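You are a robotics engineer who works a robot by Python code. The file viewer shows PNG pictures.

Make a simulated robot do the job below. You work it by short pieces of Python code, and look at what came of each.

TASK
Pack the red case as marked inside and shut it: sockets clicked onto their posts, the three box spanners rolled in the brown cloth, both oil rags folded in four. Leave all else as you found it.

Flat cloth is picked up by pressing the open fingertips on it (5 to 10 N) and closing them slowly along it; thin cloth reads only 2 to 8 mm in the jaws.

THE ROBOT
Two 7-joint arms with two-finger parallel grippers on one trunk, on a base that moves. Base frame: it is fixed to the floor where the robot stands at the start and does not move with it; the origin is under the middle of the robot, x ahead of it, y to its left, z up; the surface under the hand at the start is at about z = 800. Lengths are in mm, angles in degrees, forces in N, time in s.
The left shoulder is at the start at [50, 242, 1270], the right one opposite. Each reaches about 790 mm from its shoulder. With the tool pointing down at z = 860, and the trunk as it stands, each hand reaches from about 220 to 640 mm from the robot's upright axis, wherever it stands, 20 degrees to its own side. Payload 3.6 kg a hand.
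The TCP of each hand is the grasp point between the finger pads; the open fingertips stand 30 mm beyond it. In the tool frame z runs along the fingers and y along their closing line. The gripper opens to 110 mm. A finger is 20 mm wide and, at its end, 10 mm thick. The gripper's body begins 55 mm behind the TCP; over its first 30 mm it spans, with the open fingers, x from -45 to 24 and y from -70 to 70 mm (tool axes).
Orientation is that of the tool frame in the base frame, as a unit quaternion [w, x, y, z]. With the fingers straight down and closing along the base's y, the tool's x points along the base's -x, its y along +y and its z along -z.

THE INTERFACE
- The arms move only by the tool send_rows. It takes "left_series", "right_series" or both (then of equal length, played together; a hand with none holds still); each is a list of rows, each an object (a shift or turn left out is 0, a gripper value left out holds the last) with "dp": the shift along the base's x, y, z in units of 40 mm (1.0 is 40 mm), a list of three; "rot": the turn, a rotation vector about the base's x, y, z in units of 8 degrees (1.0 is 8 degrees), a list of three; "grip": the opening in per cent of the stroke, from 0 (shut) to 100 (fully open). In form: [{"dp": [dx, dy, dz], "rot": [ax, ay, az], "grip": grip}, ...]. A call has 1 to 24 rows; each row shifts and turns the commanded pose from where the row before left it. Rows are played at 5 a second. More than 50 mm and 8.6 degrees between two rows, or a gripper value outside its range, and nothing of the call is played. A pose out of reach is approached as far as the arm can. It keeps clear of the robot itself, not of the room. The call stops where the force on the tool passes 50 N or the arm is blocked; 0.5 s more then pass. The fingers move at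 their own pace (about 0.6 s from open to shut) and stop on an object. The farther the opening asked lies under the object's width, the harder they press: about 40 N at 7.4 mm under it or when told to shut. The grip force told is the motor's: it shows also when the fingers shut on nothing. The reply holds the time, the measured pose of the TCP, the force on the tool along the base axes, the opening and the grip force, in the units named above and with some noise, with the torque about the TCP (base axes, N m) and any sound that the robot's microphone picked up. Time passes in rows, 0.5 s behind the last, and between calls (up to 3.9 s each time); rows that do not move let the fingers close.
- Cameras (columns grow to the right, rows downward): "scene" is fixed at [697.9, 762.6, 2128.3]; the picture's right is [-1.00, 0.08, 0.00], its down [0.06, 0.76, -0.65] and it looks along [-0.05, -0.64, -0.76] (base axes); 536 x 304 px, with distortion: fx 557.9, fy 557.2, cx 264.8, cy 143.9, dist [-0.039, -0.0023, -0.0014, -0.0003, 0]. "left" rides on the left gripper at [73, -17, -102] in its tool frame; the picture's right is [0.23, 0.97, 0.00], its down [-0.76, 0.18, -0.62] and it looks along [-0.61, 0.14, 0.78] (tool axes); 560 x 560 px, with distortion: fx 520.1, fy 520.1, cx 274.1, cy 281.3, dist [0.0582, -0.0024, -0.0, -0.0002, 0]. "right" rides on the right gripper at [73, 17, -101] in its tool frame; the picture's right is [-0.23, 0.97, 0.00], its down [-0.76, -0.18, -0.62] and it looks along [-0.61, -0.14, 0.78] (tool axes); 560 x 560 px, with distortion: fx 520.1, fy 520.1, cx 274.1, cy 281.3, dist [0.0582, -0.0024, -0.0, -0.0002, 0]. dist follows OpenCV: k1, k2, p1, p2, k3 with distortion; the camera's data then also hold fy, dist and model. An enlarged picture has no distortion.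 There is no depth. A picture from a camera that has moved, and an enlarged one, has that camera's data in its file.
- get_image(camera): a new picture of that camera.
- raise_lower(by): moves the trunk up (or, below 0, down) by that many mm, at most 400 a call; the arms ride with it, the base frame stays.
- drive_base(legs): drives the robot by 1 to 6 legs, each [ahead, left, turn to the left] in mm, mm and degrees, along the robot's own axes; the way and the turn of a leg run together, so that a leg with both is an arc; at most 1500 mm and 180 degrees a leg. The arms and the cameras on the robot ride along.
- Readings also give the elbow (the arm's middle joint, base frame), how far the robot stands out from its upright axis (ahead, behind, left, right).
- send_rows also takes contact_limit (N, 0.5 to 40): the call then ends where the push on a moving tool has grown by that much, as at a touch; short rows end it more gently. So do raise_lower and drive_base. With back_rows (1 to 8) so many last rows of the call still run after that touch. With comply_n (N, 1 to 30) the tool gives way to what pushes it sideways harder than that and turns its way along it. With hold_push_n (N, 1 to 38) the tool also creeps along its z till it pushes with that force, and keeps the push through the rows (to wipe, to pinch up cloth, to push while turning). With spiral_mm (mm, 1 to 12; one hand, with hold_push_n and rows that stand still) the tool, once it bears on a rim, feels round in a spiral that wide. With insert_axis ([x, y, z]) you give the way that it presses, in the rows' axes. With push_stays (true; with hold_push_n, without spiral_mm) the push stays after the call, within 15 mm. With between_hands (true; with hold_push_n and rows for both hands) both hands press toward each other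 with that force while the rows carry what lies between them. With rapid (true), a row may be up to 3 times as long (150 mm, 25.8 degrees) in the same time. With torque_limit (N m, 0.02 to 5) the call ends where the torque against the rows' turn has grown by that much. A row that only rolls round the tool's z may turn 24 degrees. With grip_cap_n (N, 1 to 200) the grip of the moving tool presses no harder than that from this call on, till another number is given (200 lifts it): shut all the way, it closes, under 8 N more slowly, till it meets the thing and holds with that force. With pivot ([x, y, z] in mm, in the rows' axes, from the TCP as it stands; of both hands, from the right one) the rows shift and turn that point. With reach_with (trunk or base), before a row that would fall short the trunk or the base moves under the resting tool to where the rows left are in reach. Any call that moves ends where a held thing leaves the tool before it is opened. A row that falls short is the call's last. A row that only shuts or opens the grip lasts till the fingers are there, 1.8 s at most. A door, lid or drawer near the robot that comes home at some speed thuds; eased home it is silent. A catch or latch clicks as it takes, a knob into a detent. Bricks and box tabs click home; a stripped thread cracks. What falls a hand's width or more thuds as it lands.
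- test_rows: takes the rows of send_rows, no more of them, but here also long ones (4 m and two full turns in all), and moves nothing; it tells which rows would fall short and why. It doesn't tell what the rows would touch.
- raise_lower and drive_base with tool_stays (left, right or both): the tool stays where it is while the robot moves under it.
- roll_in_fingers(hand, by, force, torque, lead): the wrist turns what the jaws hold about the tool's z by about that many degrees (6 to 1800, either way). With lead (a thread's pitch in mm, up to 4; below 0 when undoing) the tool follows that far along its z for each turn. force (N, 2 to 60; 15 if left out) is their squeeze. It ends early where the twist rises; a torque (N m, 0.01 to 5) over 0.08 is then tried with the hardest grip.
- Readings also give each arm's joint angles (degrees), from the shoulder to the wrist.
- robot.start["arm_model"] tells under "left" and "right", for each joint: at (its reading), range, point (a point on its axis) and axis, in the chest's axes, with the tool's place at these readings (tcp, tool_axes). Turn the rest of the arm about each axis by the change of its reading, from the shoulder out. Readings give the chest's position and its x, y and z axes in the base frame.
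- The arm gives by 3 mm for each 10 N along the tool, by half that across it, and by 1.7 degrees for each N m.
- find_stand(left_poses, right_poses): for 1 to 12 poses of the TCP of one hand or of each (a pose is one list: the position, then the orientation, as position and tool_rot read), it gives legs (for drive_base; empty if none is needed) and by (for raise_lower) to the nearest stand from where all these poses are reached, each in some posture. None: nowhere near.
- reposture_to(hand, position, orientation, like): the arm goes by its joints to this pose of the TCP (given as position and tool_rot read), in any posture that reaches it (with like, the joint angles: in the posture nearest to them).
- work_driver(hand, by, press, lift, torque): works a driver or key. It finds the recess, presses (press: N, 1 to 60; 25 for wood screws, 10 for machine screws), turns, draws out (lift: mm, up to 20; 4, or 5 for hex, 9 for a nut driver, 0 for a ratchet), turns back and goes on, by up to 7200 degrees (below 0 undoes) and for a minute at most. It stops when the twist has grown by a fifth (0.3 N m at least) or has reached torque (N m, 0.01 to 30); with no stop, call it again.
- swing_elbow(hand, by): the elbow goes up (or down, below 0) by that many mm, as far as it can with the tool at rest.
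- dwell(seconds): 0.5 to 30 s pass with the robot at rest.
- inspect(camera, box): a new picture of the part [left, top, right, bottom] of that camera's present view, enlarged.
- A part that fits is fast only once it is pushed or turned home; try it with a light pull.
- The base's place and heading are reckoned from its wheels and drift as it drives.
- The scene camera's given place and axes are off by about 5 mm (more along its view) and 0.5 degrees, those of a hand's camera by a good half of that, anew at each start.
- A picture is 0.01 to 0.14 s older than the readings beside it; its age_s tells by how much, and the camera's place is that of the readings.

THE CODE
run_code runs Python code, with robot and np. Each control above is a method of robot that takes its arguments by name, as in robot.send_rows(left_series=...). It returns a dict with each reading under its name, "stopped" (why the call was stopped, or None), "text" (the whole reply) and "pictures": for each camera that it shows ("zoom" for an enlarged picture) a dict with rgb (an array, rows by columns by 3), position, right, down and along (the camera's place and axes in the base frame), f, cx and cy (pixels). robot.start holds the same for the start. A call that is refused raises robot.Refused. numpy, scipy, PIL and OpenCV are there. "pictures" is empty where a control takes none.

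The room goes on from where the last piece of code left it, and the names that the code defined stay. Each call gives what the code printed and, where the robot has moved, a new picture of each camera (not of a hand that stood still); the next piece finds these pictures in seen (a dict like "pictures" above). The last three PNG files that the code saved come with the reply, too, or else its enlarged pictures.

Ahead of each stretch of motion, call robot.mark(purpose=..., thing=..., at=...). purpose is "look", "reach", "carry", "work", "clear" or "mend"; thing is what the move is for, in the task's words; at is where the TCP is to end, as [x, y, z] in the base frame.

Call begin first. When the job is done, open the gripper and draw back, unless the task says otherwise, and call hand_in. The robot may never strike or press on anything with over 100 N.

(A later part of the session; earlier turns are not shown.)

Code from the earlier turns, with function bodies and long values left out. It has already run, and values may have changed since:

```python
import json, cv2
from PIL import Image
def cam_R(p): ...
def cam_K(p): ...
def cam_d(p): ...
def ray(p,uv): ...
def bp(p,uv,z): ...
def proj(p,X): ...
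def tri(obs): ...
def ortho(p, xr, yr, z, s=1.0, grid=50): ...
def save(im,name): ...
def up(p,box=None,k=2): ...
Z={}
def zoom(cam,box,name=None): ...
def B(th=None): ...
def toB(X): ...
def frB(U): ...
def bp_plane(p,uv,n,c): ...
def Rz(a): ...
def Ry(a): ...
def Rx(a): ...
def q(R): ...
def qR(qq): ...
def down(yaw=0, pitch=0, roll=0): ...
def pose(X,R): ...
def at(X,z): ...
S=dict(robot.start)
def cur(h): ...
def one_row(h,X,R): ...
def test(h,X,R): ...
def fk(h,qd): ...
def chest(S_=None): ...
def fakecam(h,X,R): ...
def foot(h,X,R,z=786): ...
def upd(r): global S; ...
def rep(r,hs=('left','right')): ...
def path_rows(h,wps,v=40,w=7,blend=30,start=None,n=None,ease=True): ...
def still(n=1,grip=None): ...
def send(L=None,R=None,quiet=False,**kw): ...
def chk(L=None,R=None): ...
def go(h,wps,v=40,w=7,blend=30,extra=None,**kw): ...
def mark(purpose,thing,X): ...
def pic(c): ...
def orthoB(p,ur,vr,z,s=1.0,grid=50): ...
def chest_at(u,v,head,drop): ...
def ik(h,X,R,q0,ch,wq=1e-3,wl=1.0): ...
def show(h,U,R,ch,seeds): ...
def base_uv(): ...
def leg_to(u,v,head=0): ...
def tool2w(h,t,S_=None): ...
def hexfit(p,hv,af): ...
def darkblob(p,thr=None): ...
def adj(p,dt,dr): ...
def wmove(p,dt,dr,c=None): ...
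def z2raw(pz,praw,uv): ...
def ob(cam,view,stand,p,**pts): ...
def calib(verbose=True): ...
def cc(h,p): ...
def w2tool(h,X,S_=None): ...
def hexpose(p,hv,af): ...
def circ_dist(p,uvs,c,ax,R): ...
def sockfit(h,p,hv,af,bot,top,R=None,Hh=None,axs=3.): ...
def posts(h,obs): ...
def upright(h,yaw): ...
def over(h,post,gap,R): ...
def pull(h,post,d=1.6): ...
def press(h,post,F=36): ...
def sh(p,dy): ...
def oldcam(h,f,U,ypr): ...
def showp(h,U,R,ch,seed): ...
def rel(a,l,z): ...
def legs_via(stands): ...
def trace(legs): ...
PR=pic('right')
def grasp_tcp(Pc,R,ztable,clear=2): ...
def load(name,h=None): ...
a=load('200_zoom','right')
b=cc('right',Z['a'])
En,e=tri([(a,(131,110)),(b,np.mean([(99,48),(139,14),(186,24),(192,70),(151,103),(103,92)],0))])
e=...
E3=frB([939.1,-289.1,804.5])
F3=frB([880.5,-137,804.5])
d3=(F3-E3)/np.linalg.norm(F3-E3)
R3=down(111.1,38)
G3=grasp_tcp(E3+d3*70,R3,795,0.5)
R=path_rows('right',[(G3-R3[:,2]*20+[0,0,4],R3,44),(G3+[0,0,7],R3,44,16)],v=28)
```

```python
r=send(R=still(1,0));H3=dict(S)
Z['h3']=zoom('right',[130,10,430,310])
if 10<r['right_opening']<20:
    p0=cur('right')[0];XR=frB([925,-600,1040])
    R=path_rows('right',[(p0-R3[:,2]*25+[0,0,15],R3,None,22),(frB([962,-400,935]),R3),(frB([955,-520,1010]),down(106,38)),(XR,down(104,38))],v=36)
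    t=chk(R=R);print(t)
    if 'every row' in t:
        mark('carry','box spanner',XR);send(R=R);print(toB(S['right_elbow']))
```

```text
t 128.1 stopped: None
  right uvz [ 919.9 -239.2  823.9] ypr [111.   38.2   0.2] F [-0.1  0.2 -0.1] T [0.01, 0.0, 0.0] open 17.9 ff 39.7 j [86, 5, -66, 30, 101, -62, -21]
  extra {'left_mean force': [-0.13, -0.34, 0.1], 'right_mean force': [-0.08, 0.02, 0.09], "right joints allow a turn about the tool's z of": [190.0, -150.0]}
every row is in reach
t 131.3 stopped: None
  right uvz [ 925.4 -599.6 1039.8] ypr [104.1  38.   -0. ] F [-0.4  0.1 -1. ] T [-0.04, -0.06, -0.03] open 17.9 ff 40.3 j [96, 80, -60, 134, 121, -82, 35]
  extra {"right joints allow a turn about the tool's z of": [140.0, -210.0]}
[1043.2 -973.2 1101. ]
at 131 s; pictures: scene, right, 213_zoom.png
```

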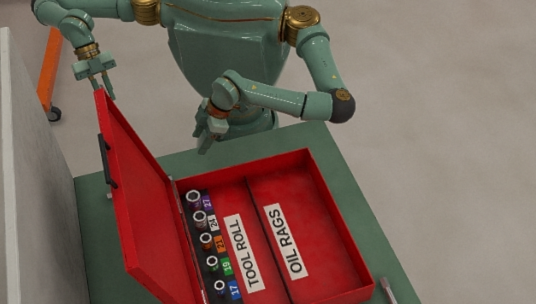

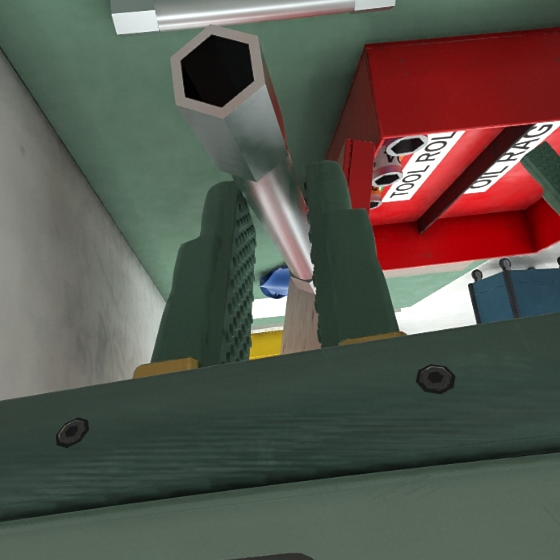

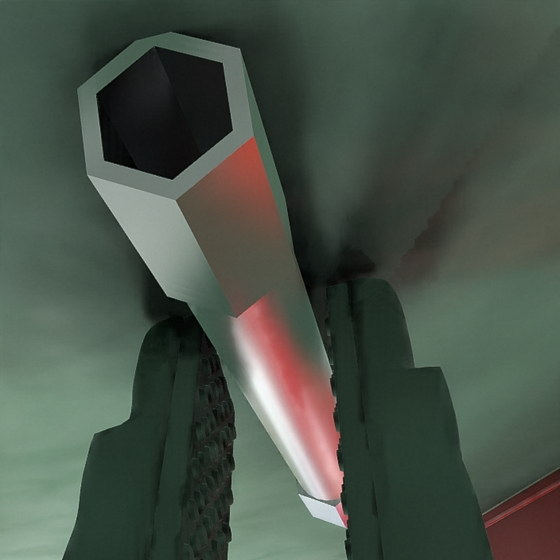

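```python
b=cc('left',Z['b'])
for zt in(799,802,805):
    Rr=12
    for i in range(5):
        En=bp(b,(285.8,72.8),zt+Rr);Hh=bp_plane(b,[(232,37),(298,25),(344,58),(337,110),(279,124),(226,89)],B()[:,0],En@B()[:,0]);Rr=np.linalg.norm(Hh-En,axis=1)[[0,2,3,4,5]].mean()
    Fe=bp(b,(193,530),zt+2*Rr);print(zt,toB(En),Rr.round(1),toB(Fe))
En=bp(b,(285.8,72.8),814);Fe=bp(b,(193,530),826);Fe[2]=814
d2=(Fe-En)/np.linalg.norm(Fe-En);y2=np.degrees(np.arctan2(*toB(d2)[[1,0]]));R2=down(y2,35)
G2=grasp_tcp(En+d2*90,R2,802,1);print(y2,toB(G2))
XL=G2-R2[:,2]*70
L=path_rows('left',[(XL,R2,50)],v=30);t=chk(L=L+path_rows('left',[(G2,R2)],start=(XL,R2)));print(t)
if 'every row' in t:
    mark('reach','box spanner beside the case',G2);send(L=L);print(toB(S['left_elbow']))
    Z['c']=zoom('left',[130,0,410,280])
```

```text
799 [ 808.2 -423.9  811.7] 12.7 [1001.5 -413.3  824.5]
802 [ 805.  -424.3  814.6] 12.6 [ 995.6 -413.8  827.1]
805 [ 801.9 -424.6  817.4] 12.4 [ 989.7 -414.3  829.8]
3.1638285363287455 [ 882.  -420.   833.3]
every row is in reach
t 133.2 stopped: None
  left uvz [ 842.1 -422.9  890.5] ypr [ 2.9 35.   0.2] F [ 0.1 -0.2 -0.1] T [0.04, 0.0, 0.04] open 49.9 ff 0.0 j [87, 12, -79, 92, 82, -78, 46]
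  extra {"left joints allow a turn about the tool's z of": [220.0, -130.0]}
[ 452.6 -362.7 1014. ]
at 133 s; pictures: scene, left, 219_zoom.png
```

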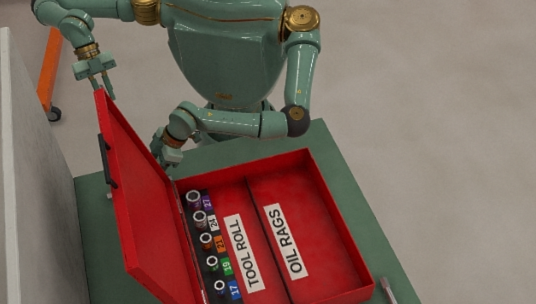

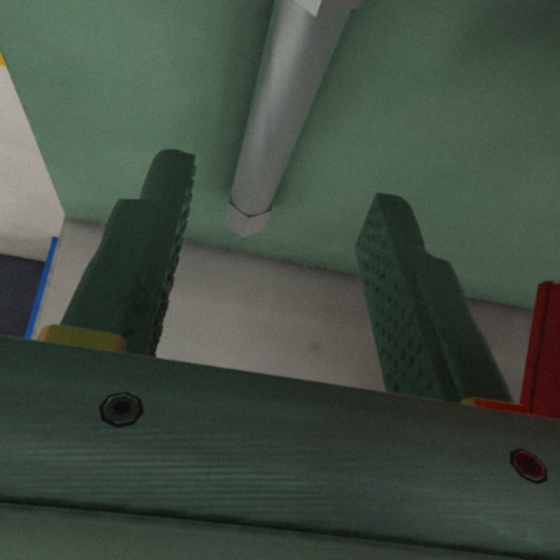

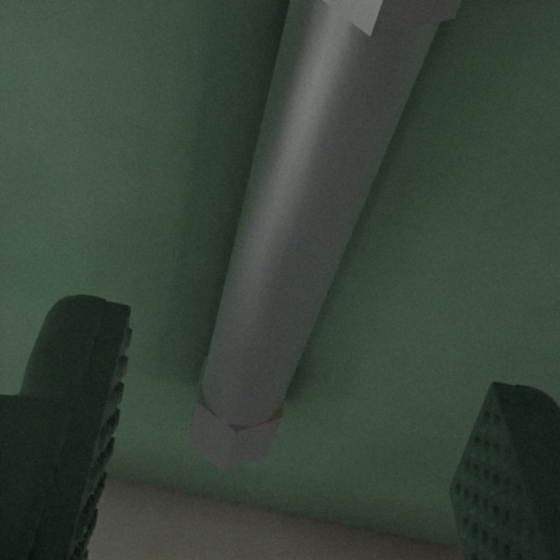

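```python
pl=pic('left');Z['d']=zoom('left',[440,250,560,420])
print('lid corner',toB(bp(cc('left',pl),(540,283),884)),toB(bp_plane(cc('left',pl),[(540,283)],B()[:,0],836)))
Z['e']=zoom('right',[250,60,560,370]);Z['s2']=zoom('scene',[50,20,150,110])
print(S['left_force'],toB(S['left_position']))
```

```text
lid corner [ 834.1 -357.7  884. ] [ 836.  -356.1  883.2]
[0.1, -0.2, -0.1] [ 842.1 -422.9  890.5]
at 133 s; pictures: 222_zoom.png, 223_zoom.png, 224_zoom.png
```

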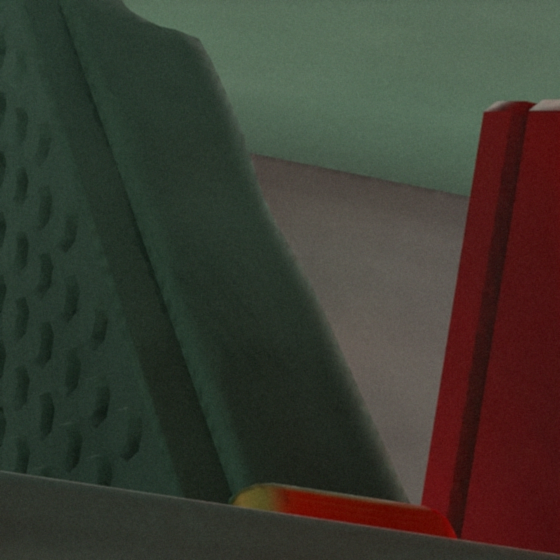

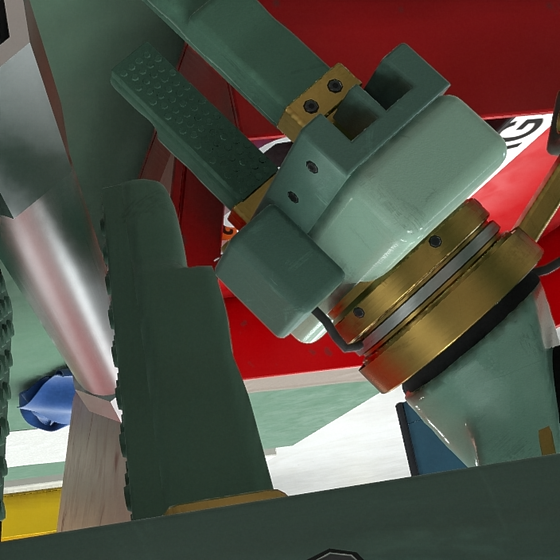

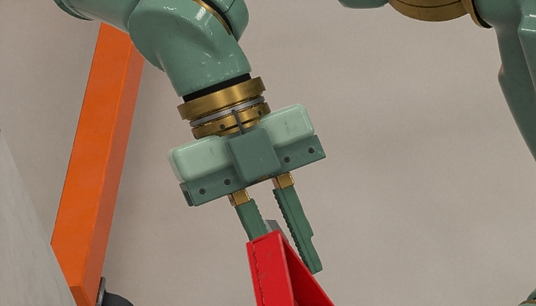

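```python
pR,RRm=cur('right');n=RRm[:,0];c0=tool2w('right',[-24,0,0])@n
W=bp_plane(cc('scene',Z['s2']),[(193,206),(326,156),(186,183),(317,135),(168,152),(303,103),(178,105),(261,78),(231,140),(266,127)],n,c0)
T=w2tool('right',W);print(T, np.linalg.norm(T[0]-T[1]))
```

```text
[[ -24.   -57.3  -70.3]
 [ -24.    54.1  -69.4]
 [ -24.   -55.   -88.7]
 [ -24.    54.1  -87.3]
 [ -24.   -57.8 -115.5]
 [ -24.    53.8 -114.5]
 [ -24.   -36.3 -146.2]
 [ -24.    30.9 -143.8]
 [ -24.    -9.9 -107.3]
 [ -24.    19.3 -107.2]] 111.39568525925966
at 133 s; pictures: none, as the robot has not moved
```

```python
c_=cc('left',Z['c']);A=bp(c_,[(364,11),(241,395)],814.5);print(toB(A))
for ua,ub in [((260,213),(371,36)),((193,530),(227,472)),((203,492),(237,431))]:
    X,e=tri([(b,ua),(c_,ub)]);print(toB(X),e)
d2=(A[1]-A[0])/np.linalg.norm(A[1]-A[0]);y2=np.degrees(np.arctan2(*toB(d2)[[1,0]]))
Pc=A[0]+d2*((893-toB(A[0])[0])/toB(d2)[0]);R2=down(y2,35,3);print('lean',toB(R2[:,2])*100)
G2=grasp_tcp(Pc,R2,802,1.5);print(y2,toB(G2))
L=path_rows('left',[(G2-R2[:,2]*15+[0,0,5],R2,48),(G2+[0,0,6],R2,48,14)],v=22)
print(chk(L=L));mark('reach','box spanner beside the case',G2)
r=send(L=L,contact_limit=10)
if not r['stopped']:
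    r=send(L=path_rows('left',[(G2-[0,0,5],R2)],v=3,ease=False),contact_limit=3)
```

```text
[[ 838.6 -424.   814.5]
 [ 966.3 -416.6  814.5]]
[ 826.7 -424.4  830.9] [1.2, 1.2]
[1020.1 -411.   815.5] [0.9, 0.9]
[1017.  -410.   802.9] [0.8, 0.8]
lean [ 56.9   8.6 -81.8]
3.3540220456788705 [ 879.6 -422.9  833.8]
every row is in reach
t 136.1 stopped: None
  left uvz [ 879.9 -422.6  839.9] ypr [ 3.6 34.9  2.9] F [-0.1 -0.3  0. ] T [0.06, -0.02, 0.05] open 46.8 ff 0.0 j [83, 4, -81, 80, 73, -72, 43]
  extra {"left joints allow a turn about the tool's z of": [220.0, -150.0]}
t 137.5 stopped: stopped in row 4 (left hand): the force on the tool changed by as much as was asked; the commanded pose now lies on the row's line, as far along as the tool got
  left uvz [ 879.6 -422.4  832.8] ypr [ 3.5 34.9  2.9] F [-0.5 -0.3  0. ] T [0.08, -0.06, 0.05] open 46.8 ff 0.0 j [82, 4, -81, 80, 72, -72, 43]
  extra {"left joints allow a turn about the tool's z of": [220.0, -150.0], 'stopped in row 4 (left hand)': "the force on the tool changed by as much as was asked; the commanded pose now lies on the row's line, as far along as the tool got"}
at 138 s; pictures: scene, left
```

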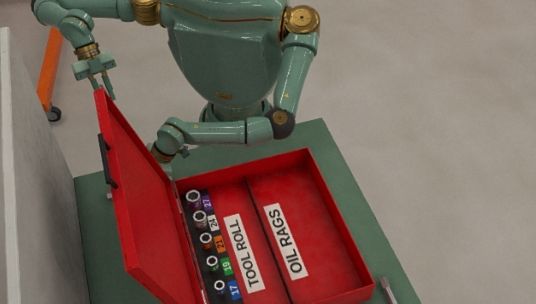

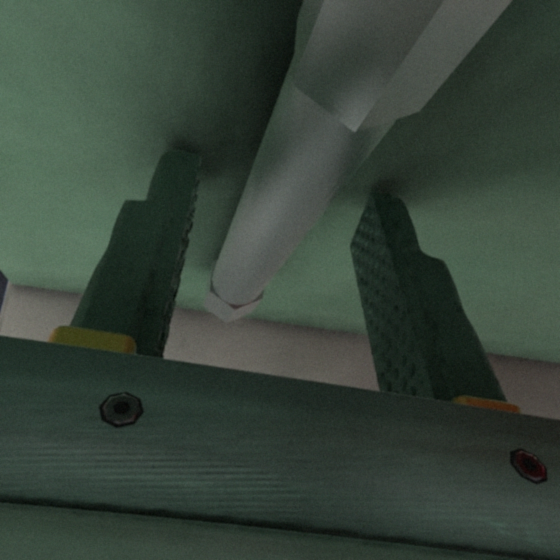

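```python
r=send(L=still(1,0));H2=dict(S);PH2=pic('left')
if 18<r['left_opening']<32:
    p0=toB(S['left_position']);XL=frB([680,-450,1010])
    L=path_rows('left',[(frB(p0+[-6,-14,30]),R2,None,20),(frB([820,-455,930]),down(3,35)),(XL,down(3,35))],v=34)
    t=chk(L=L);print(t)
    if 'every row' in t:
        mark('carry','box spanner',XL);send(L=L);print(S['stands out'])
```

```text
t 138.2 stopped: None
  left uvz [ 879.3 -422.4  832.3] ypr [ 3.3 35.1  2.7] F [ 0.2 -0.5  0. ] T [0.02, 0.14, 0.06] open 25.0 ff 39.7 j [82, 4, -81, 80, 72, -71, 42]
  extra {'left_mean force': [0.12, -0.26, 0.07], 'right_mean force': [0.02, 0.34, -1.06], "left joints allow a turn about the tool's z of": [220.0, -150.0]}
every row is in reach
t 140.8 stopped: None
  left uvz [ 679.8 -449.9 1010.6] ypr [ 3.  35.3  0.2] F [-0.2 -0.4 -1.8] T [0.08, 0.0, 0.06] open 25.0 ff 40.0 j [100, 37, -72, 129, 104, -91, 64]
  extra {"left joints allow a turn about the tool's z of": [240.0, -110.0]}
[480.0, 320.0, 480.0, 610.0]
at 141 s; pictures: scene, left
```

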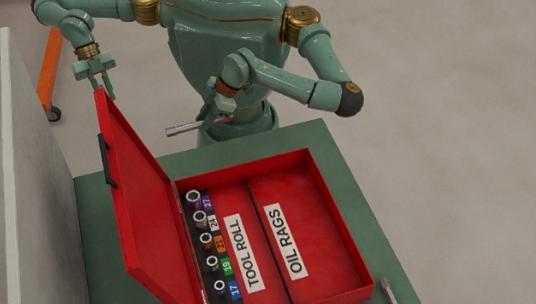

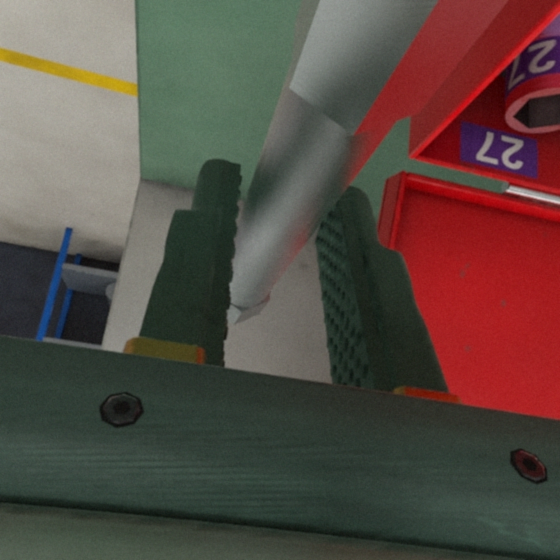

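```python
print('cart',toB(bp(cc('right',PR),[(508,228),(540,214)],0)))
legs=legs_via([(130,-850,40),(-50,-520,8),(0,385,0)]);T=trace(legs)
print(np.round(legs),'leg',np.linalg.norm(T[:,:2]-[340,-482],axis=1).min(),'corner',np.linalg.norm(T[:,:2]-[290,-535],axis=1).min(),T[::6])
mark('carry','box spanners',frB([450,415,1010]))
r=upd(robot.drive_base(legs=legs));rep(r);print(base_uv())
```

```text
cart [[-1648.2  4312.2     0. ]
 [-1751.7  3909.2     0. ]]
[[-227.  267.  -19.]
 [ -31.  380.  -32.]
 [ 113.  900.   -8.]] leg 382.04939997422167 corner 317.53368476824295 [[ 461.4 -853.4   58.1]
 [ 356.9 -863.7   52.4]
 [ 251.8 -863.5   46.7]
 [ 147.3 -852.8   41. ]
 [  68.1 -777.8   32. ]
 [   7.9 -680.8   22.4]
 [ -35.2 -575.2   12.8]
 [ -50.6 -383.9    6.8]
 [ -43.2 -111.9    4.4]
 [ -24.4  159.6    2. ]]
t 150.1 stopped: None
  left uvz [ 475.   403.  1010.5] ypr [-58.4  35.    0.1] F [-0.4  0.2 -1.6] T [-0.01, -0.04, 0.05] open 25.0 ff 40.2 j [100, 37, -72, 129, 104, -91, 64]
  right uvz [ 461.9  115.7 1039.7] ypr [43.  38.  -0.1] F [ 0.1  0.4 -1.1] T [-0.07, 0.02, -0.02] open 17.9 ff 40.1 j [96, 80, -60, 134, 121, -82, 34]
[ 26.1 381.4  -2.1]
at 150 s; pictures: scene, right, left
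```

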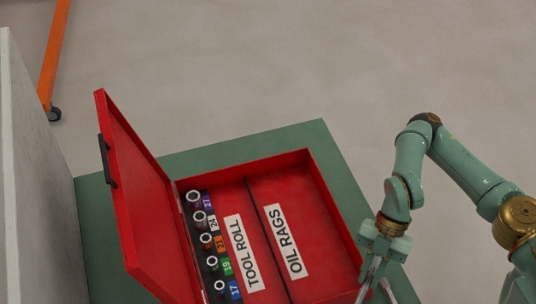

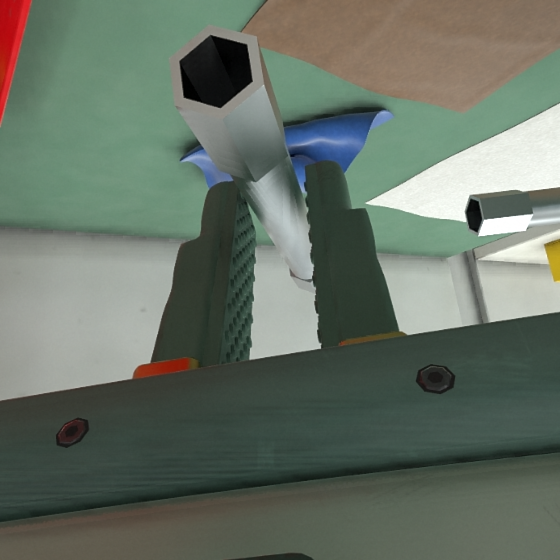

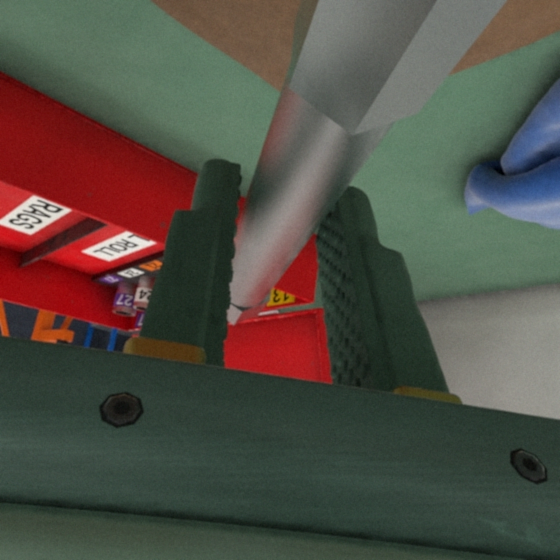

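```python
PR=cc('right',pic('right'));PL=cc('left',pic('left'))
ZT={'right':795.,'left':801.}
save(np.hstack([orthoB(PR,(300,1150),(0,900),797,.8,50),orthoB(PL,(300,1150),(0,900),803,.8,50)]),'a.png')
print('R far edge',toB(bp(PR,[(240,33),(462,111),(559,52),(267,0)],797)),'wall',toB(bp(PR,[(0,229),(160,238),(440,257)],795)))
print('L',toB(bp(PL,[(153,0),(280,90),(452,73),(559,38)],803)),'case',toB(bp(PL,[(0,72),(196,174)],801)))
```

```text
R far edge [[638.  235.9 797. ]
 [646.6 511.1 797. ]
 [547.6 517.8 797. ]
 [602.2 238.  797. ]] wall [[1089.5  122.6  795. ]
 [1080.3  338.6  795. ]
 [1078.4  994.8  795. ]]
L [[494.1 232.7 803. ]
 [600.2 233.2 803. ]
 [661.9 336.  803. ]
 [674.4 396.4 803. ]] case [[451.   71.  801. ]
 [638.   65.6 801. ]]
at 150 s; pictures: a.png
```

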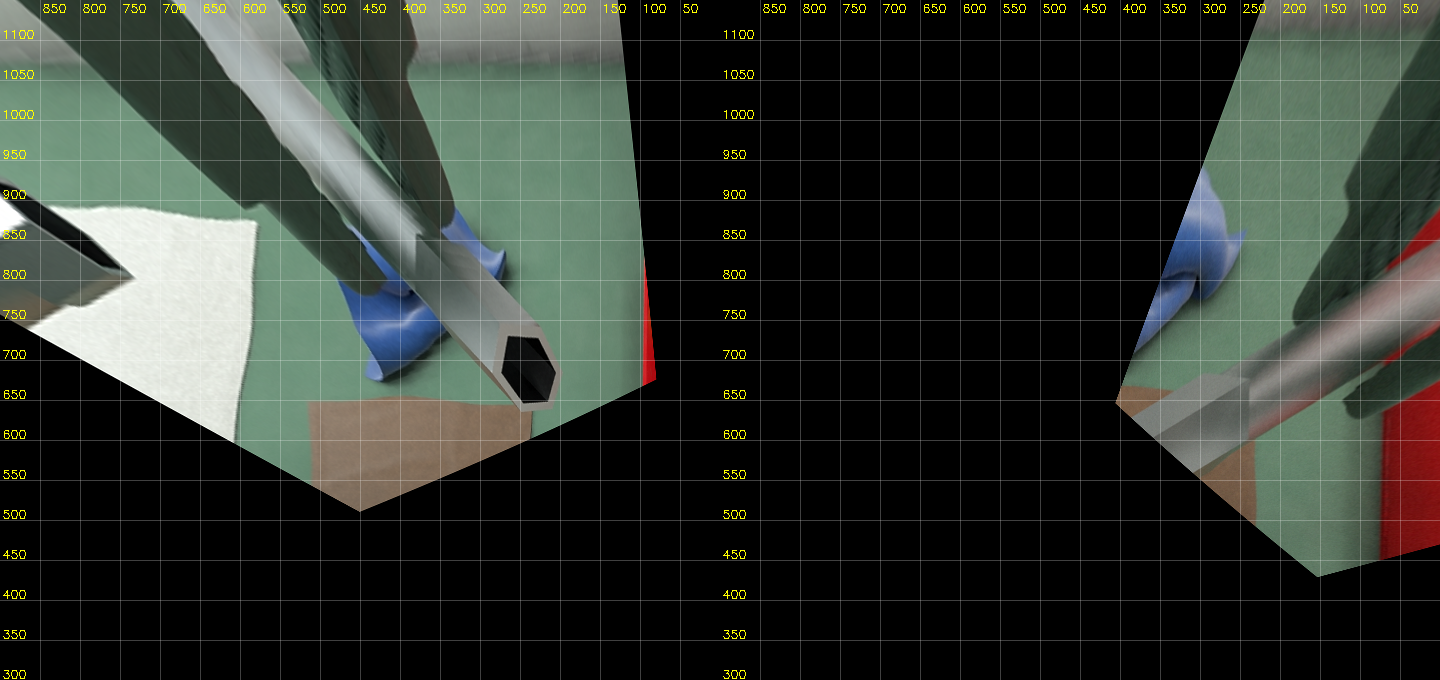

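```python
RL=down(-90,35);XL=frB([484,400,843]);RR=down(90,38);XR=frB([440,120,950])
L=path_rows('left',[(XL+[0,0,50],RL),(XL,RL,None,22)],v=34);R=path_rows('right',[(XR,RR)],n=len(L))
t=chk(L,R);print(t)
if 'every row' in t:
    mark('carry','box spanner',XL-[0,0,9]);send(L,R)
    r=send(L=path_rows('left',[(XL-[0,0,14],RL)],v=3.5,ease=False),contact_limit=3)
    PR=cc('right',pic('right'));save(orthoB(PR,(280,700),(200,600),797,1.5,50),'a.png')
```

```text
every row is in reach
t 152.0 stopped: None
  left uvz [483.7 399.9 842.7] ypr [-89.8  35.1   0.3] F [-0.5  0.2 -1.5] T [0.02, -0.07, 0.09] open 25.0 ff 40.2 j [72, 37, -72, 115, 98, -76, 5]
  right uvz [439.4 120.2 949.8] ypr [89.9 38.1  0.1] F [-0.1  0.6 -0.8] T [-0.12, -0.04, -0.01] open 17.9 ff 40.2 j [80, 77, -63, 122, 142, -85, -28]
  extra {"left joints allow a turn about the tool's z of": [180.0, -170.0], "right joints allow a turn about the tool's z of": [200.0, -150.0]}
t 153.5 stopped: stopped in row 4 (left hand): the force on the tool changed by as much as was asked; the commanded pose now lies on the row's line, as far along as the tool got
  left uvz [483.8 400.2 832.9] ypr [-90.1  34.8  -0.1] F [-0.7  0.1 -0.6] T [0.05, -0.05, 0.05] open 25.0 ff 40.1 j [71, 37, -72, 114, 97, -76, 3]
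  extra {"left joints allow a turn about the tool's z of": [170.0, -170.0], 'stopped in row 4 (left hand)': "the force on the tool changed by as much as was asked; the commanded pose now lies on the row's line, as far along as the tool got"}
at 153 s; pictures: scene, right, left, a.png
```

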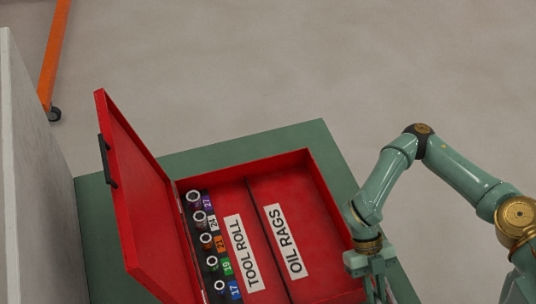

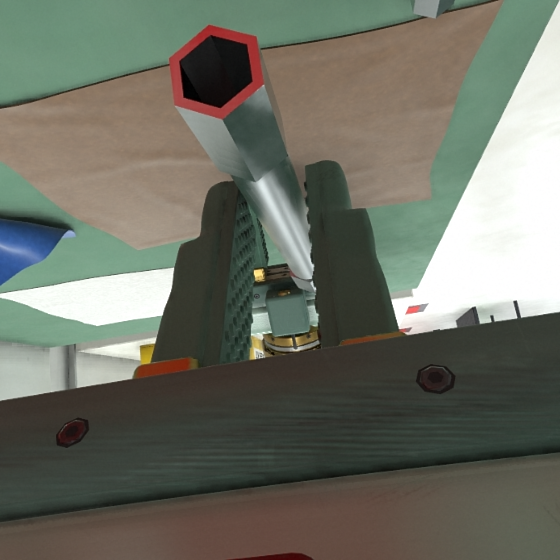

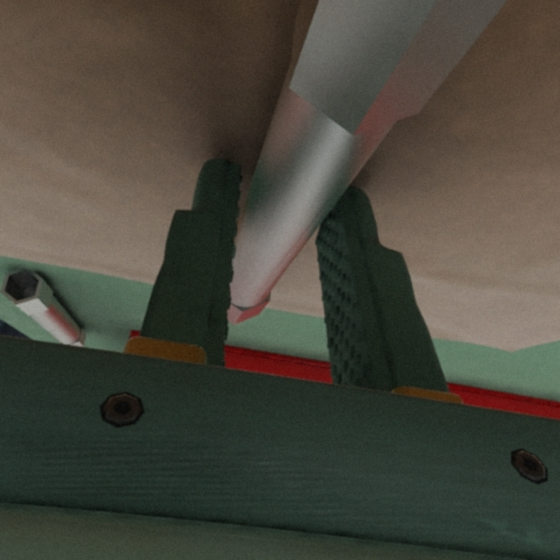

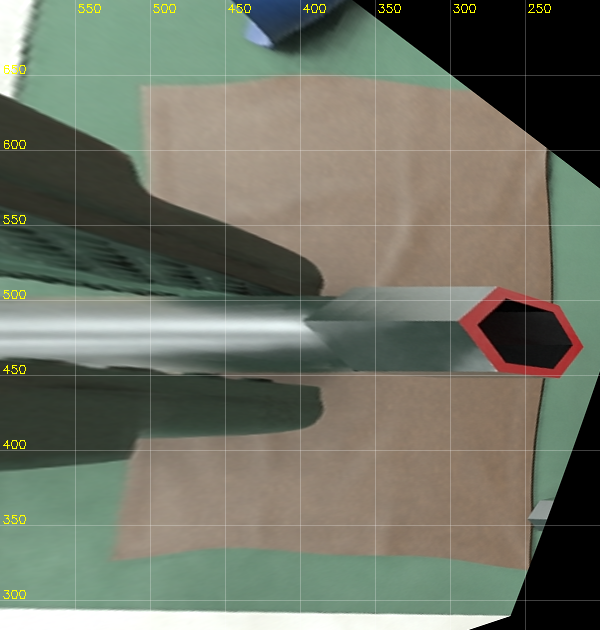

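```python
p0=toB(S['left_position']);XL=frB([440,560,1000])
L=[{'dp':[0,0,.02],'grip':30},{'dp':[0,0,0],'grip':34}]+path_rows('left',[(frB(p0+[0,12,40]),down(-90,35),38,22),(frB([465,490,950]),down(-90,22),44),(XL,down(-90,8),44)],v=34)
XR=frB([440,345,870])
R=still(7)+path_rows('right',[(frB([440,300,915]),RR),(XR,RR,None,25)],v=34)
t=chk(L,R);print(t)
if 'every row' in t:
    mark('carry','box spanner',frB([440,350,825]));send(L,R)
    PR=cc('right',pic('right'));PL=cc('left',pic('left'));save(np.hstack([orthoB(PR,(280,700),(200,600),808,1.5,50),orthoB(PL,(280,700),(200,600),815,1.5,50)]),'a.png')
```

```text
every row is in reach
t 157.3 stopped: None
  left uvz [ 440.6  560.3 1000.8] ypr [-89.8   8.3  -0. ] F [-0.1  0.2  0. ] T [-0.03, -0.04, 0.01] open 44.1 ff 0.1 j [110, 56, -78, 128, 143, -114, 25]
  right uvz [439.9 345.1 869.2] ypr [89.9 38.1 -0. ] F [ 0.   0.1 -0.6] T [-0.08, -0.02, 0.0] open 17.9 ff 40.4 j [76, 39, -75, 123, 100, -72, 6]
  extra {"left joints allow a turn about the tool's z of": [230.0, -190.0], "right joints allow a turn about the tool's z of": [170.0, -180.0]}
at 157 s; pictures: scene, right, left, a.png
```

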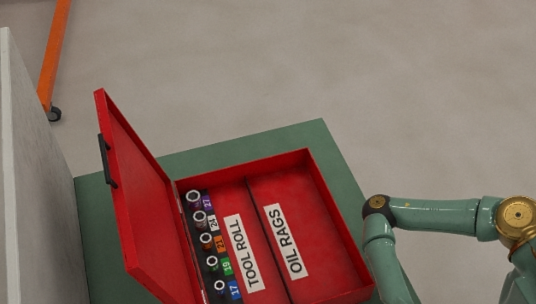

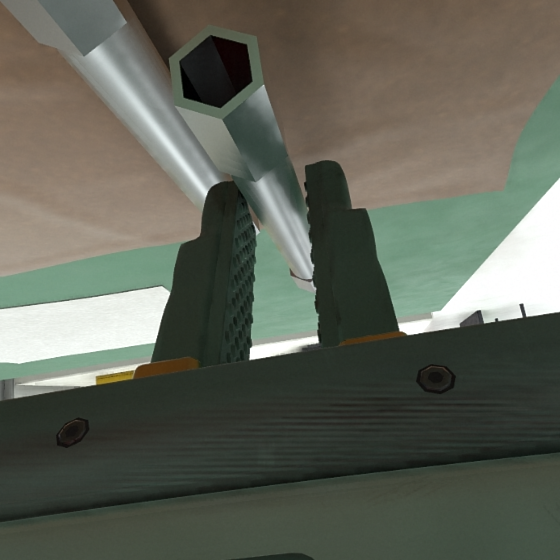

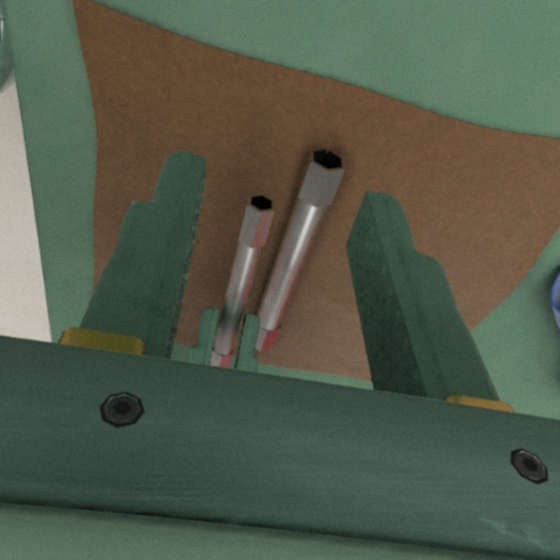

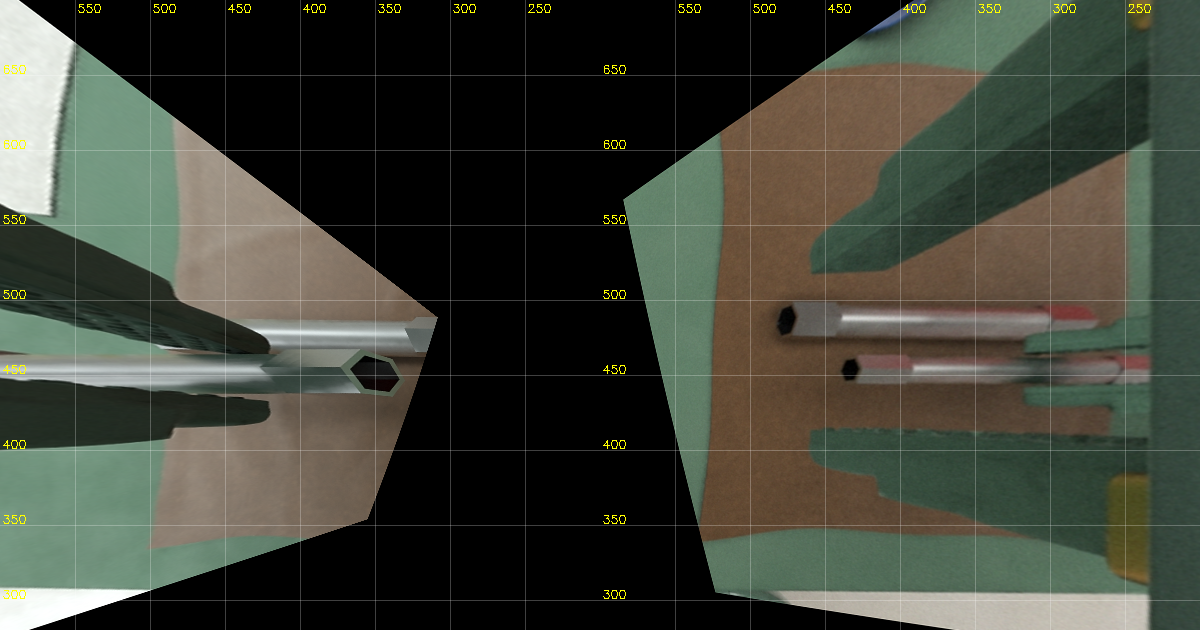

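```python
XR=frB([434.5,349,833])
mark('carry','box spanner',XR-[0,0,7])
r=send(R=path_rows('right',[(XR,RR)],v=20),quiet=True)
r=send(R=path_rows('right',[(XR-[0,0,14],RR)],v=3.5,ease=False),contact_limit=3)
p0=toB(S['right_position'])
# the next spanner lies at about (360,140); hand pitched along it
XR=frB([362,105,900]);RR2=down(90,20)
R=[{'dp':[0,0,.02],'grip':22},{'dp':[0,0,0],'grip':24}]+path_rows('right',[(frB(p0+[0,-12,40]),RR,27,22),(frB([400,230,925]),down(90,30),48),(XR,RR2,48,28)],v=34)
t=chk(R=R);print(t)
```

```text
t 159.7 stopped: stopped in row 4 (right hand): the force on the tool changed by as much as was asked; the commanded pose now lies on the row's line, as far along as the tool got
  right uvz [434.5 349.3 828.3] ypr [89.9 38.   0.2] F [ 0.1  0.2 -0.5] T [-0.04, -0.01, -0.01] open 17.9 ff 39.9 j [71, 38, -77, 121, 93, -70, 3]
  extra {"right joints allow a turn about the tool's z of": [170.0, -170.0], 'stopped in row 4 (right hand)': "the force on the tool changed by as much as was asked; the commanded pose now lies on the row's line, as far along as the tool got"}
every row is in reach
at 160 s; pictures: scene, right
```

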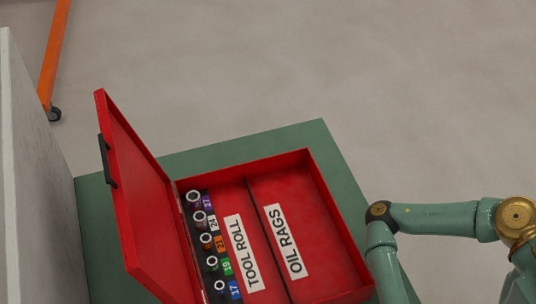

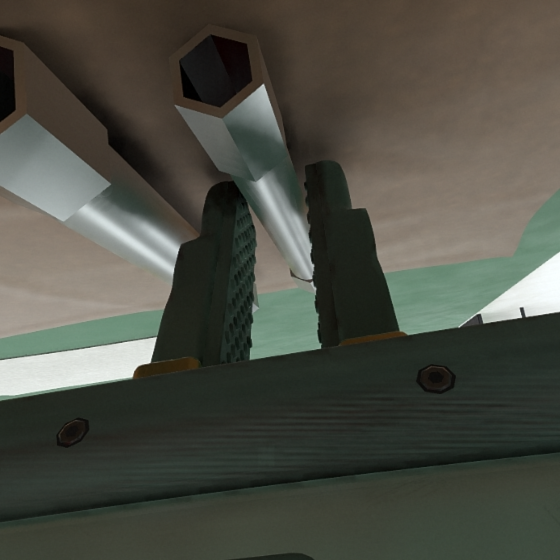

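```python
mark('reach','box spanner in front of the case',frB([360,137,826]))
r=send(R=R)
PR=cc('right',pic('right'));PL=cc('left',pic('left'));save(np.hstack([orthoB(PR,(280,600),(0,400),807,1.5,50),orthoB(PL,(280,600),(200,600),815,1.5,50)]),'a.png')
Z['a']=zoom('scene',[350,250,430,304])
```

```text
t 163.2 stopped: None
  right uvz [362.  104.6 900.4] ypr [90.1 20.1  0. ] F [0.  0.1 0. ] T [-0.03, 0.0, 0.01] open 48.0 ff 0.1 j [81, 85, -71, 140, 124, -87, -14]
  extra {"right joints allow a turn about the tool's z of": [180.0, -160.0]}
at 163 s; pictures: scene, right, a.png
```

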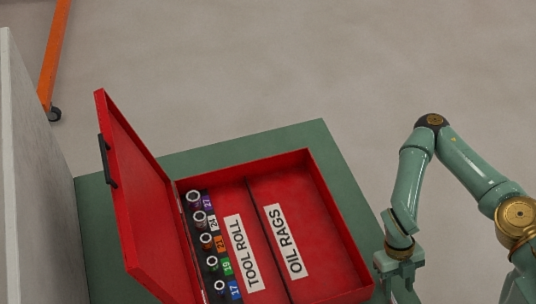

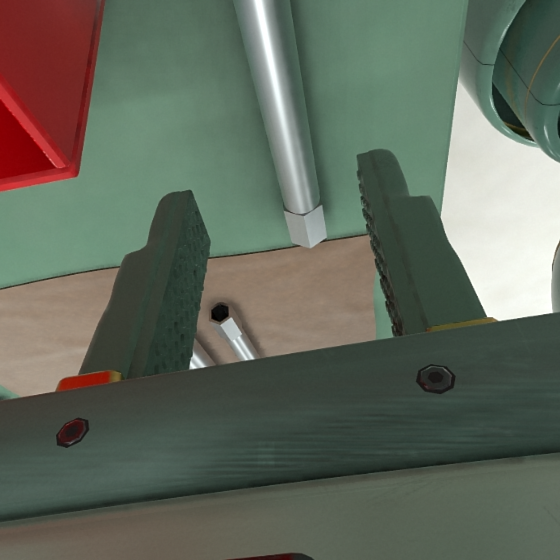

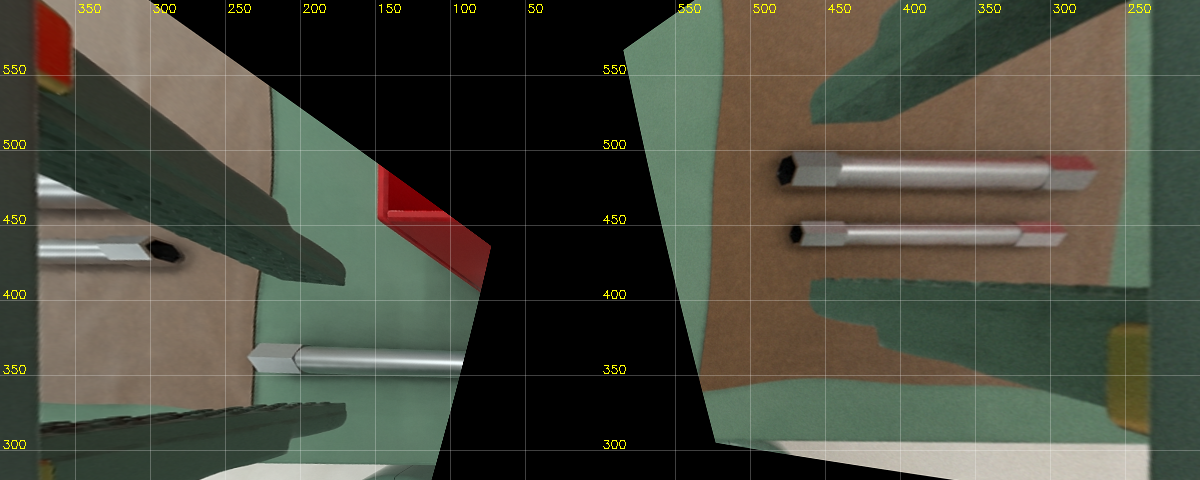

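```python
print('case corner',toB(bp(PR,(78,176),880)),toB(bp(PR,(103,0),795)))
A=bp(PR,[(262,0),(301,205)],806);print(toB(A),toB(bp(PR,(310,248),817)))
d1=(A[1]-A[0])/np.linalg.norm(A[1]-A[0]);y1=np.degrees(np.arctan2(*toB(d1)[[1,0]]))
Pc=A[0]+d1*((149-toB(A[0])[1])/toB(d1)[1]);R1=down(y1,22)
G1=grasp_tcp(Pc,R1,795,0.5);print(y1,toB(G1))
R=path_rows('right',[(G1+frB([0,-2,40]),R1,44),(G1+[0,0,7],R1,44,18)],v=25)
t=chk(R=R);print(t)
if 'every row' in t:
    r=send(R=R,quiet=True)
    r=send(R=path_rows('right',[(G1-[0,0,6],R1)],v=3.3,ease=False),contact_limit=3)
    r=send(R=still(1,0));H1=dict(S)
```

```text
case corner [406.6  81.6 880. ] [410.3  86.2 795. ]
[[356.9  92.7 806. ]
 [361.4 198.4 806. ]] [361.5 221.3 817. ]
87.56958742404217 [359.  140.5 827.1]
every row is in reach
t 165.8 stopped: stopped in row 4 (right hand): the force on the tool changed by as much as was asked; the commanded pose now lies on the row's line, as far along as the tool got
  right uvz [359.6 140.7 829. ] ypr [87.7 21.8 -0.1] F [-0.2  0.7  2.1] T [-0.09, 0.07, 0.01] open 44.1 ff 0.0 j [70, 78, -77, 140, 102, -75, -10]
  extra {"right joints allow a turn about the tool's z of": [180.0, -160.0], 'stopped in row 4 (right hand)': "the force on the tool changed by as much as was asked; the commanded pose now lies on the row's line, as far along as the tool got"}
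t 166.6 stopped: None
  right uvz [358.9 140.9 829. ] ypr [87.9 21.8 -0.4] F [-0.2  0.5  1.8] T [-0.01, 0.07, 0.01] open 21.4 ff 39.7 j [70, 78, -77, 140, 102, -75, -9]
  extra {'left_mean force': [-0.22, 0.09, 0.18], 'right_mean force': [-0.56, 0.31, 1.66], "right joints allow a turn about the tool's z of": [180.0, -160.0]}
at 167 s; pictures: scene, right
```

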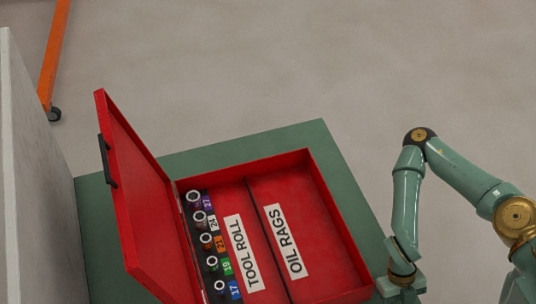

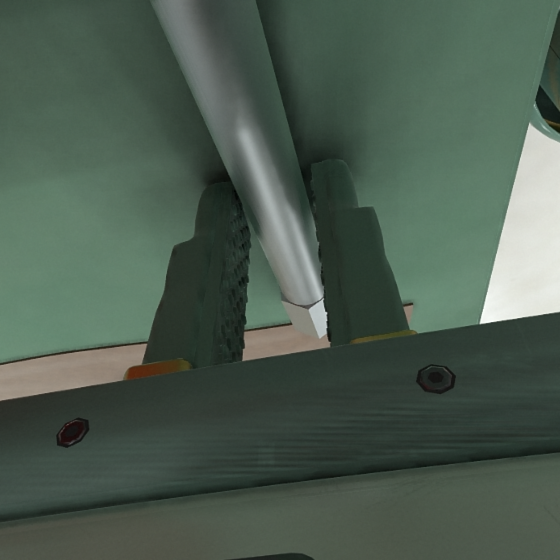

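```python
p0=toB(S['right_position']);R1=down(90,22);XR=frB([454.5,387,866])
R=path_rows('right',[(frB(p0+[0,12,45]),down(88,22),None,22),(frB([385,260,905]),R1),(XR+frB([-5,-15,22]),R1),(XR,R1,None,20)],v=34)
t=chk(R=R);print(t)
if 'every row' in t:
    mark('carry','box spanner',XR-[0,0,9]);send(R=R)
    Z['a']=zoom('left',[170,130,400,360])
```

```text
every row is in reach
t 169.5 stopped: None
  right uvz [454.5 387.  866. ] ypr [89.9 21.8  0.1] F [-0.1  0.1 -1.6] T [0.01, -0.01, 0.0] open 21.4 ff 40.3 j [86, 23, -81, 113, 104, -91, 23]
  extra {"right joints allow a turn about the tool's z of": [150.0, -200.0]}
at 169 s; pictures: scene, right, 264_zoom.png
```

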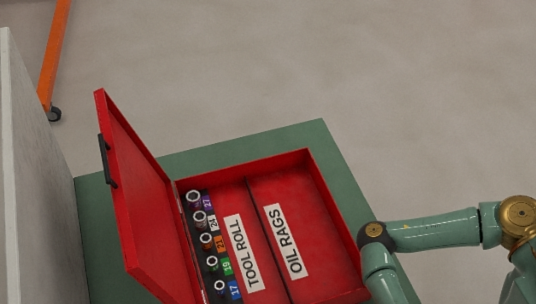

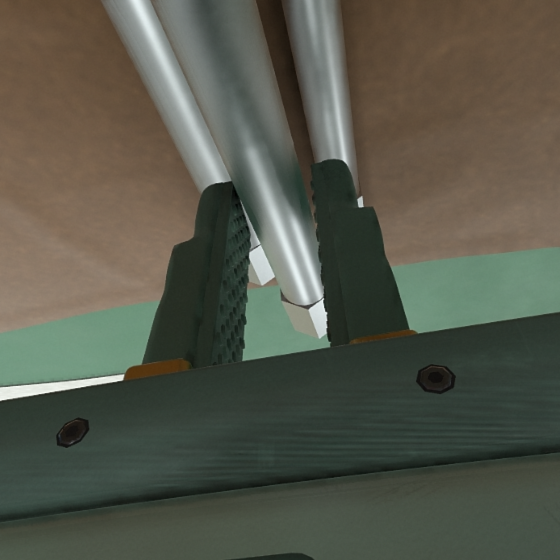

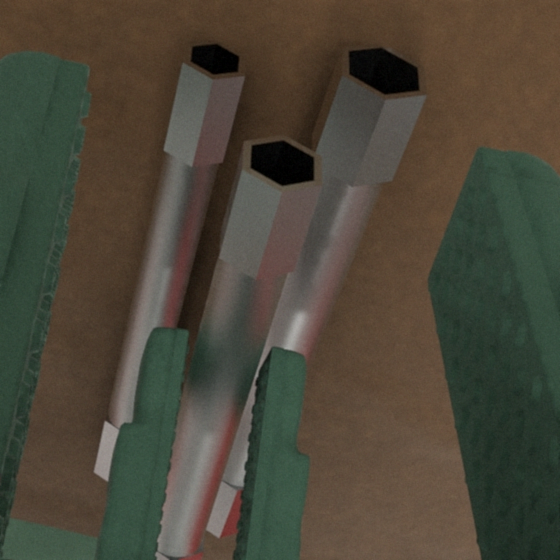

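```python
p=cc('left',Z['a']);print(toB(bp(p,(215,60),814)),toB(bp(p,(384,71),817)),toB(bp(p,(283,163),849)))
PR=cc('right',pic('right'));a_=toB(bp(PR,[(313,5),(331,140)],808));print('thin',a_,'thick',toB(bp(PR,[(103,0),(198,185)],812))-[12.3*0+11,0,0],'held',toB(bp(PR,[(205,0),(302,295)],845)))
```

```text
[444.7 468.3 814. ] [486.3 477.1 817. ] [463.  467.2 849. ]
thin [[434.  359.9 808. ]
 [434.9 408.7 808. ]] thick [[472.3 343.1 812. ]
 [473.1 412.5 812. ]] held [[453.8 329.5 845. ]
 [455.4 446.7 845. ]]
at 169 s; pictures: none, as the robot has not moved
```

```python
r=send(R=path_rows('right',[(XR+frB([.5,0,-20]),R1)],v=4,ease=False),contact_limit=2)
p0=toB(S['right_position'])
mark('clear','box spanner',frB([360,260,960]))
r=send(R=[{'dp':[0,0,.03],'grip':24},{'dp':[0,0,0],'grip':26}]+path_rows('right',[(frB(p0+[0,-8,35]),R1,32,22),(frB([400,280,950]),down(90,8),40)],v=34))
PR=cc('right',pic('right'));PL=cc('left',pic('left'));save(np.hstack([orthoB(PR,(280,600),(200,600),808,1.5,50),orthoB(PL,(280,600),(200,600),815,1.5,50)]),'a.png')
```

```text
t 171.2 stopped: stopped in row 6 (right hand): the force on the tool changed by as much as was asked; the commanded pose now lies on the row's line, as far along as the tool got
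  right uvz [455.9 387.  851.4] ypr [89.9 21.7  0.1] F [ 0.   0.2 -0.9] T [-0.01, -0.02, 0.0] open 21.4 ff 40.2 j [84, 23, -81, 112, 102, -90, 21]
  extra {"right joints allow a turn about the tool's z of": [150.0, -200.0], 'stopped in row 6 (right hand)': "the force on the tool changed by as much as was asked; the commanded pose now lies on the row's line, as far along as the tool got"}
t 173.6 stopped: None
  right uvz [399.3 279.4 951.1] ypr [89.7  8.4 -0.1] F [ 0.4  0.  -0.1] T [-0.01, 0.05, 0.01] open 40.6 ff 0.2 j [107, 37, -84, 131, 129, -104, 35]
  extra {"right joints allow a turn about the tool's z of": [200.0, -250.0]}
at 174 s; pictures: scene, right, a.png
```

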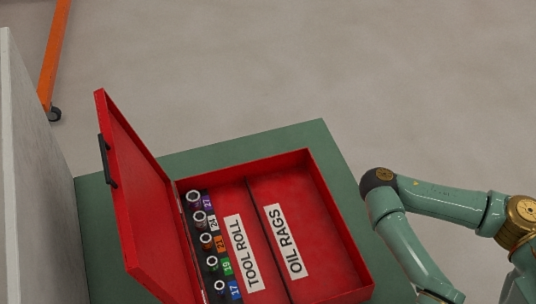

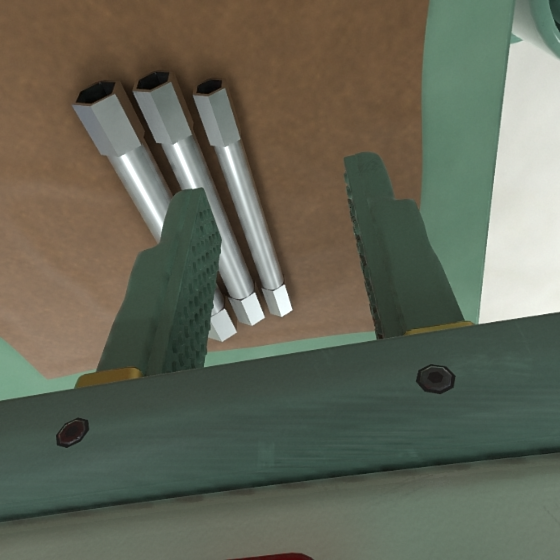

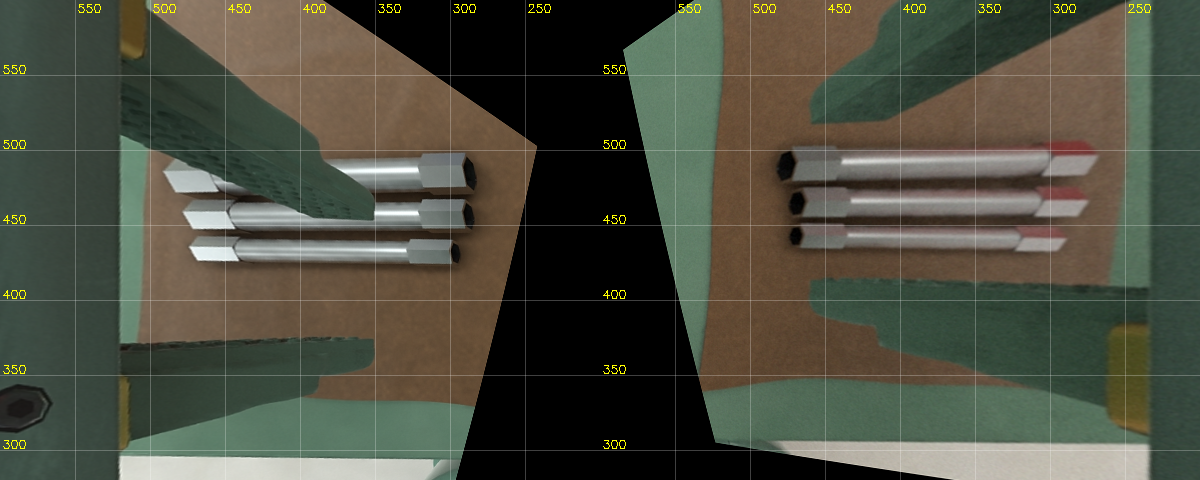

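```python
def edge_pts(p,uvs,z): return toB(bp(p,uvs,z))
print('R edge',edge_pts(PR,[(428,5),(423,80),(420,190),(382,325)],798).tolist())
print('L edge',edge_pts(PL,[(75,3),(87,60),(97,130),(95,230)],804).tolist())
RR=down(90,0);RL=down(-90,0)
XR=frB([350,275,850]);XL=frB([355,495,856])
R=path_rows('right',[(XR,RR,30)],v=25);L=path_rows('left',[(XL,RL,30)],v=32)
t=chk(L,R);print(t)
print(chk(path_rows('left',[(XL-[0,0,24],RL)]),path_rows('right',[(XR-[0,0,24],RR)])))
```

```text
R edge [[327.43283637016384, 289.7425362919766, 798.0], [330.0038065600715, 324.1096179430439, 798.0], [332.8667395725446, 392.3571057172815, 798.0], [364.9439578677833, 517.0032844161443, 798.0]]
L edge [[337.48438140319604, 526.3009137362461, 804.0], [341.92461647882504, 497.937099684185, 804.0], [345.8567253973464, 454.9732502930825, 804.0], [342.16038353663646, 370.29426049119724, 804.0]]
every row is in reach
every row is in reach
at 174 s; pictures: scene
```

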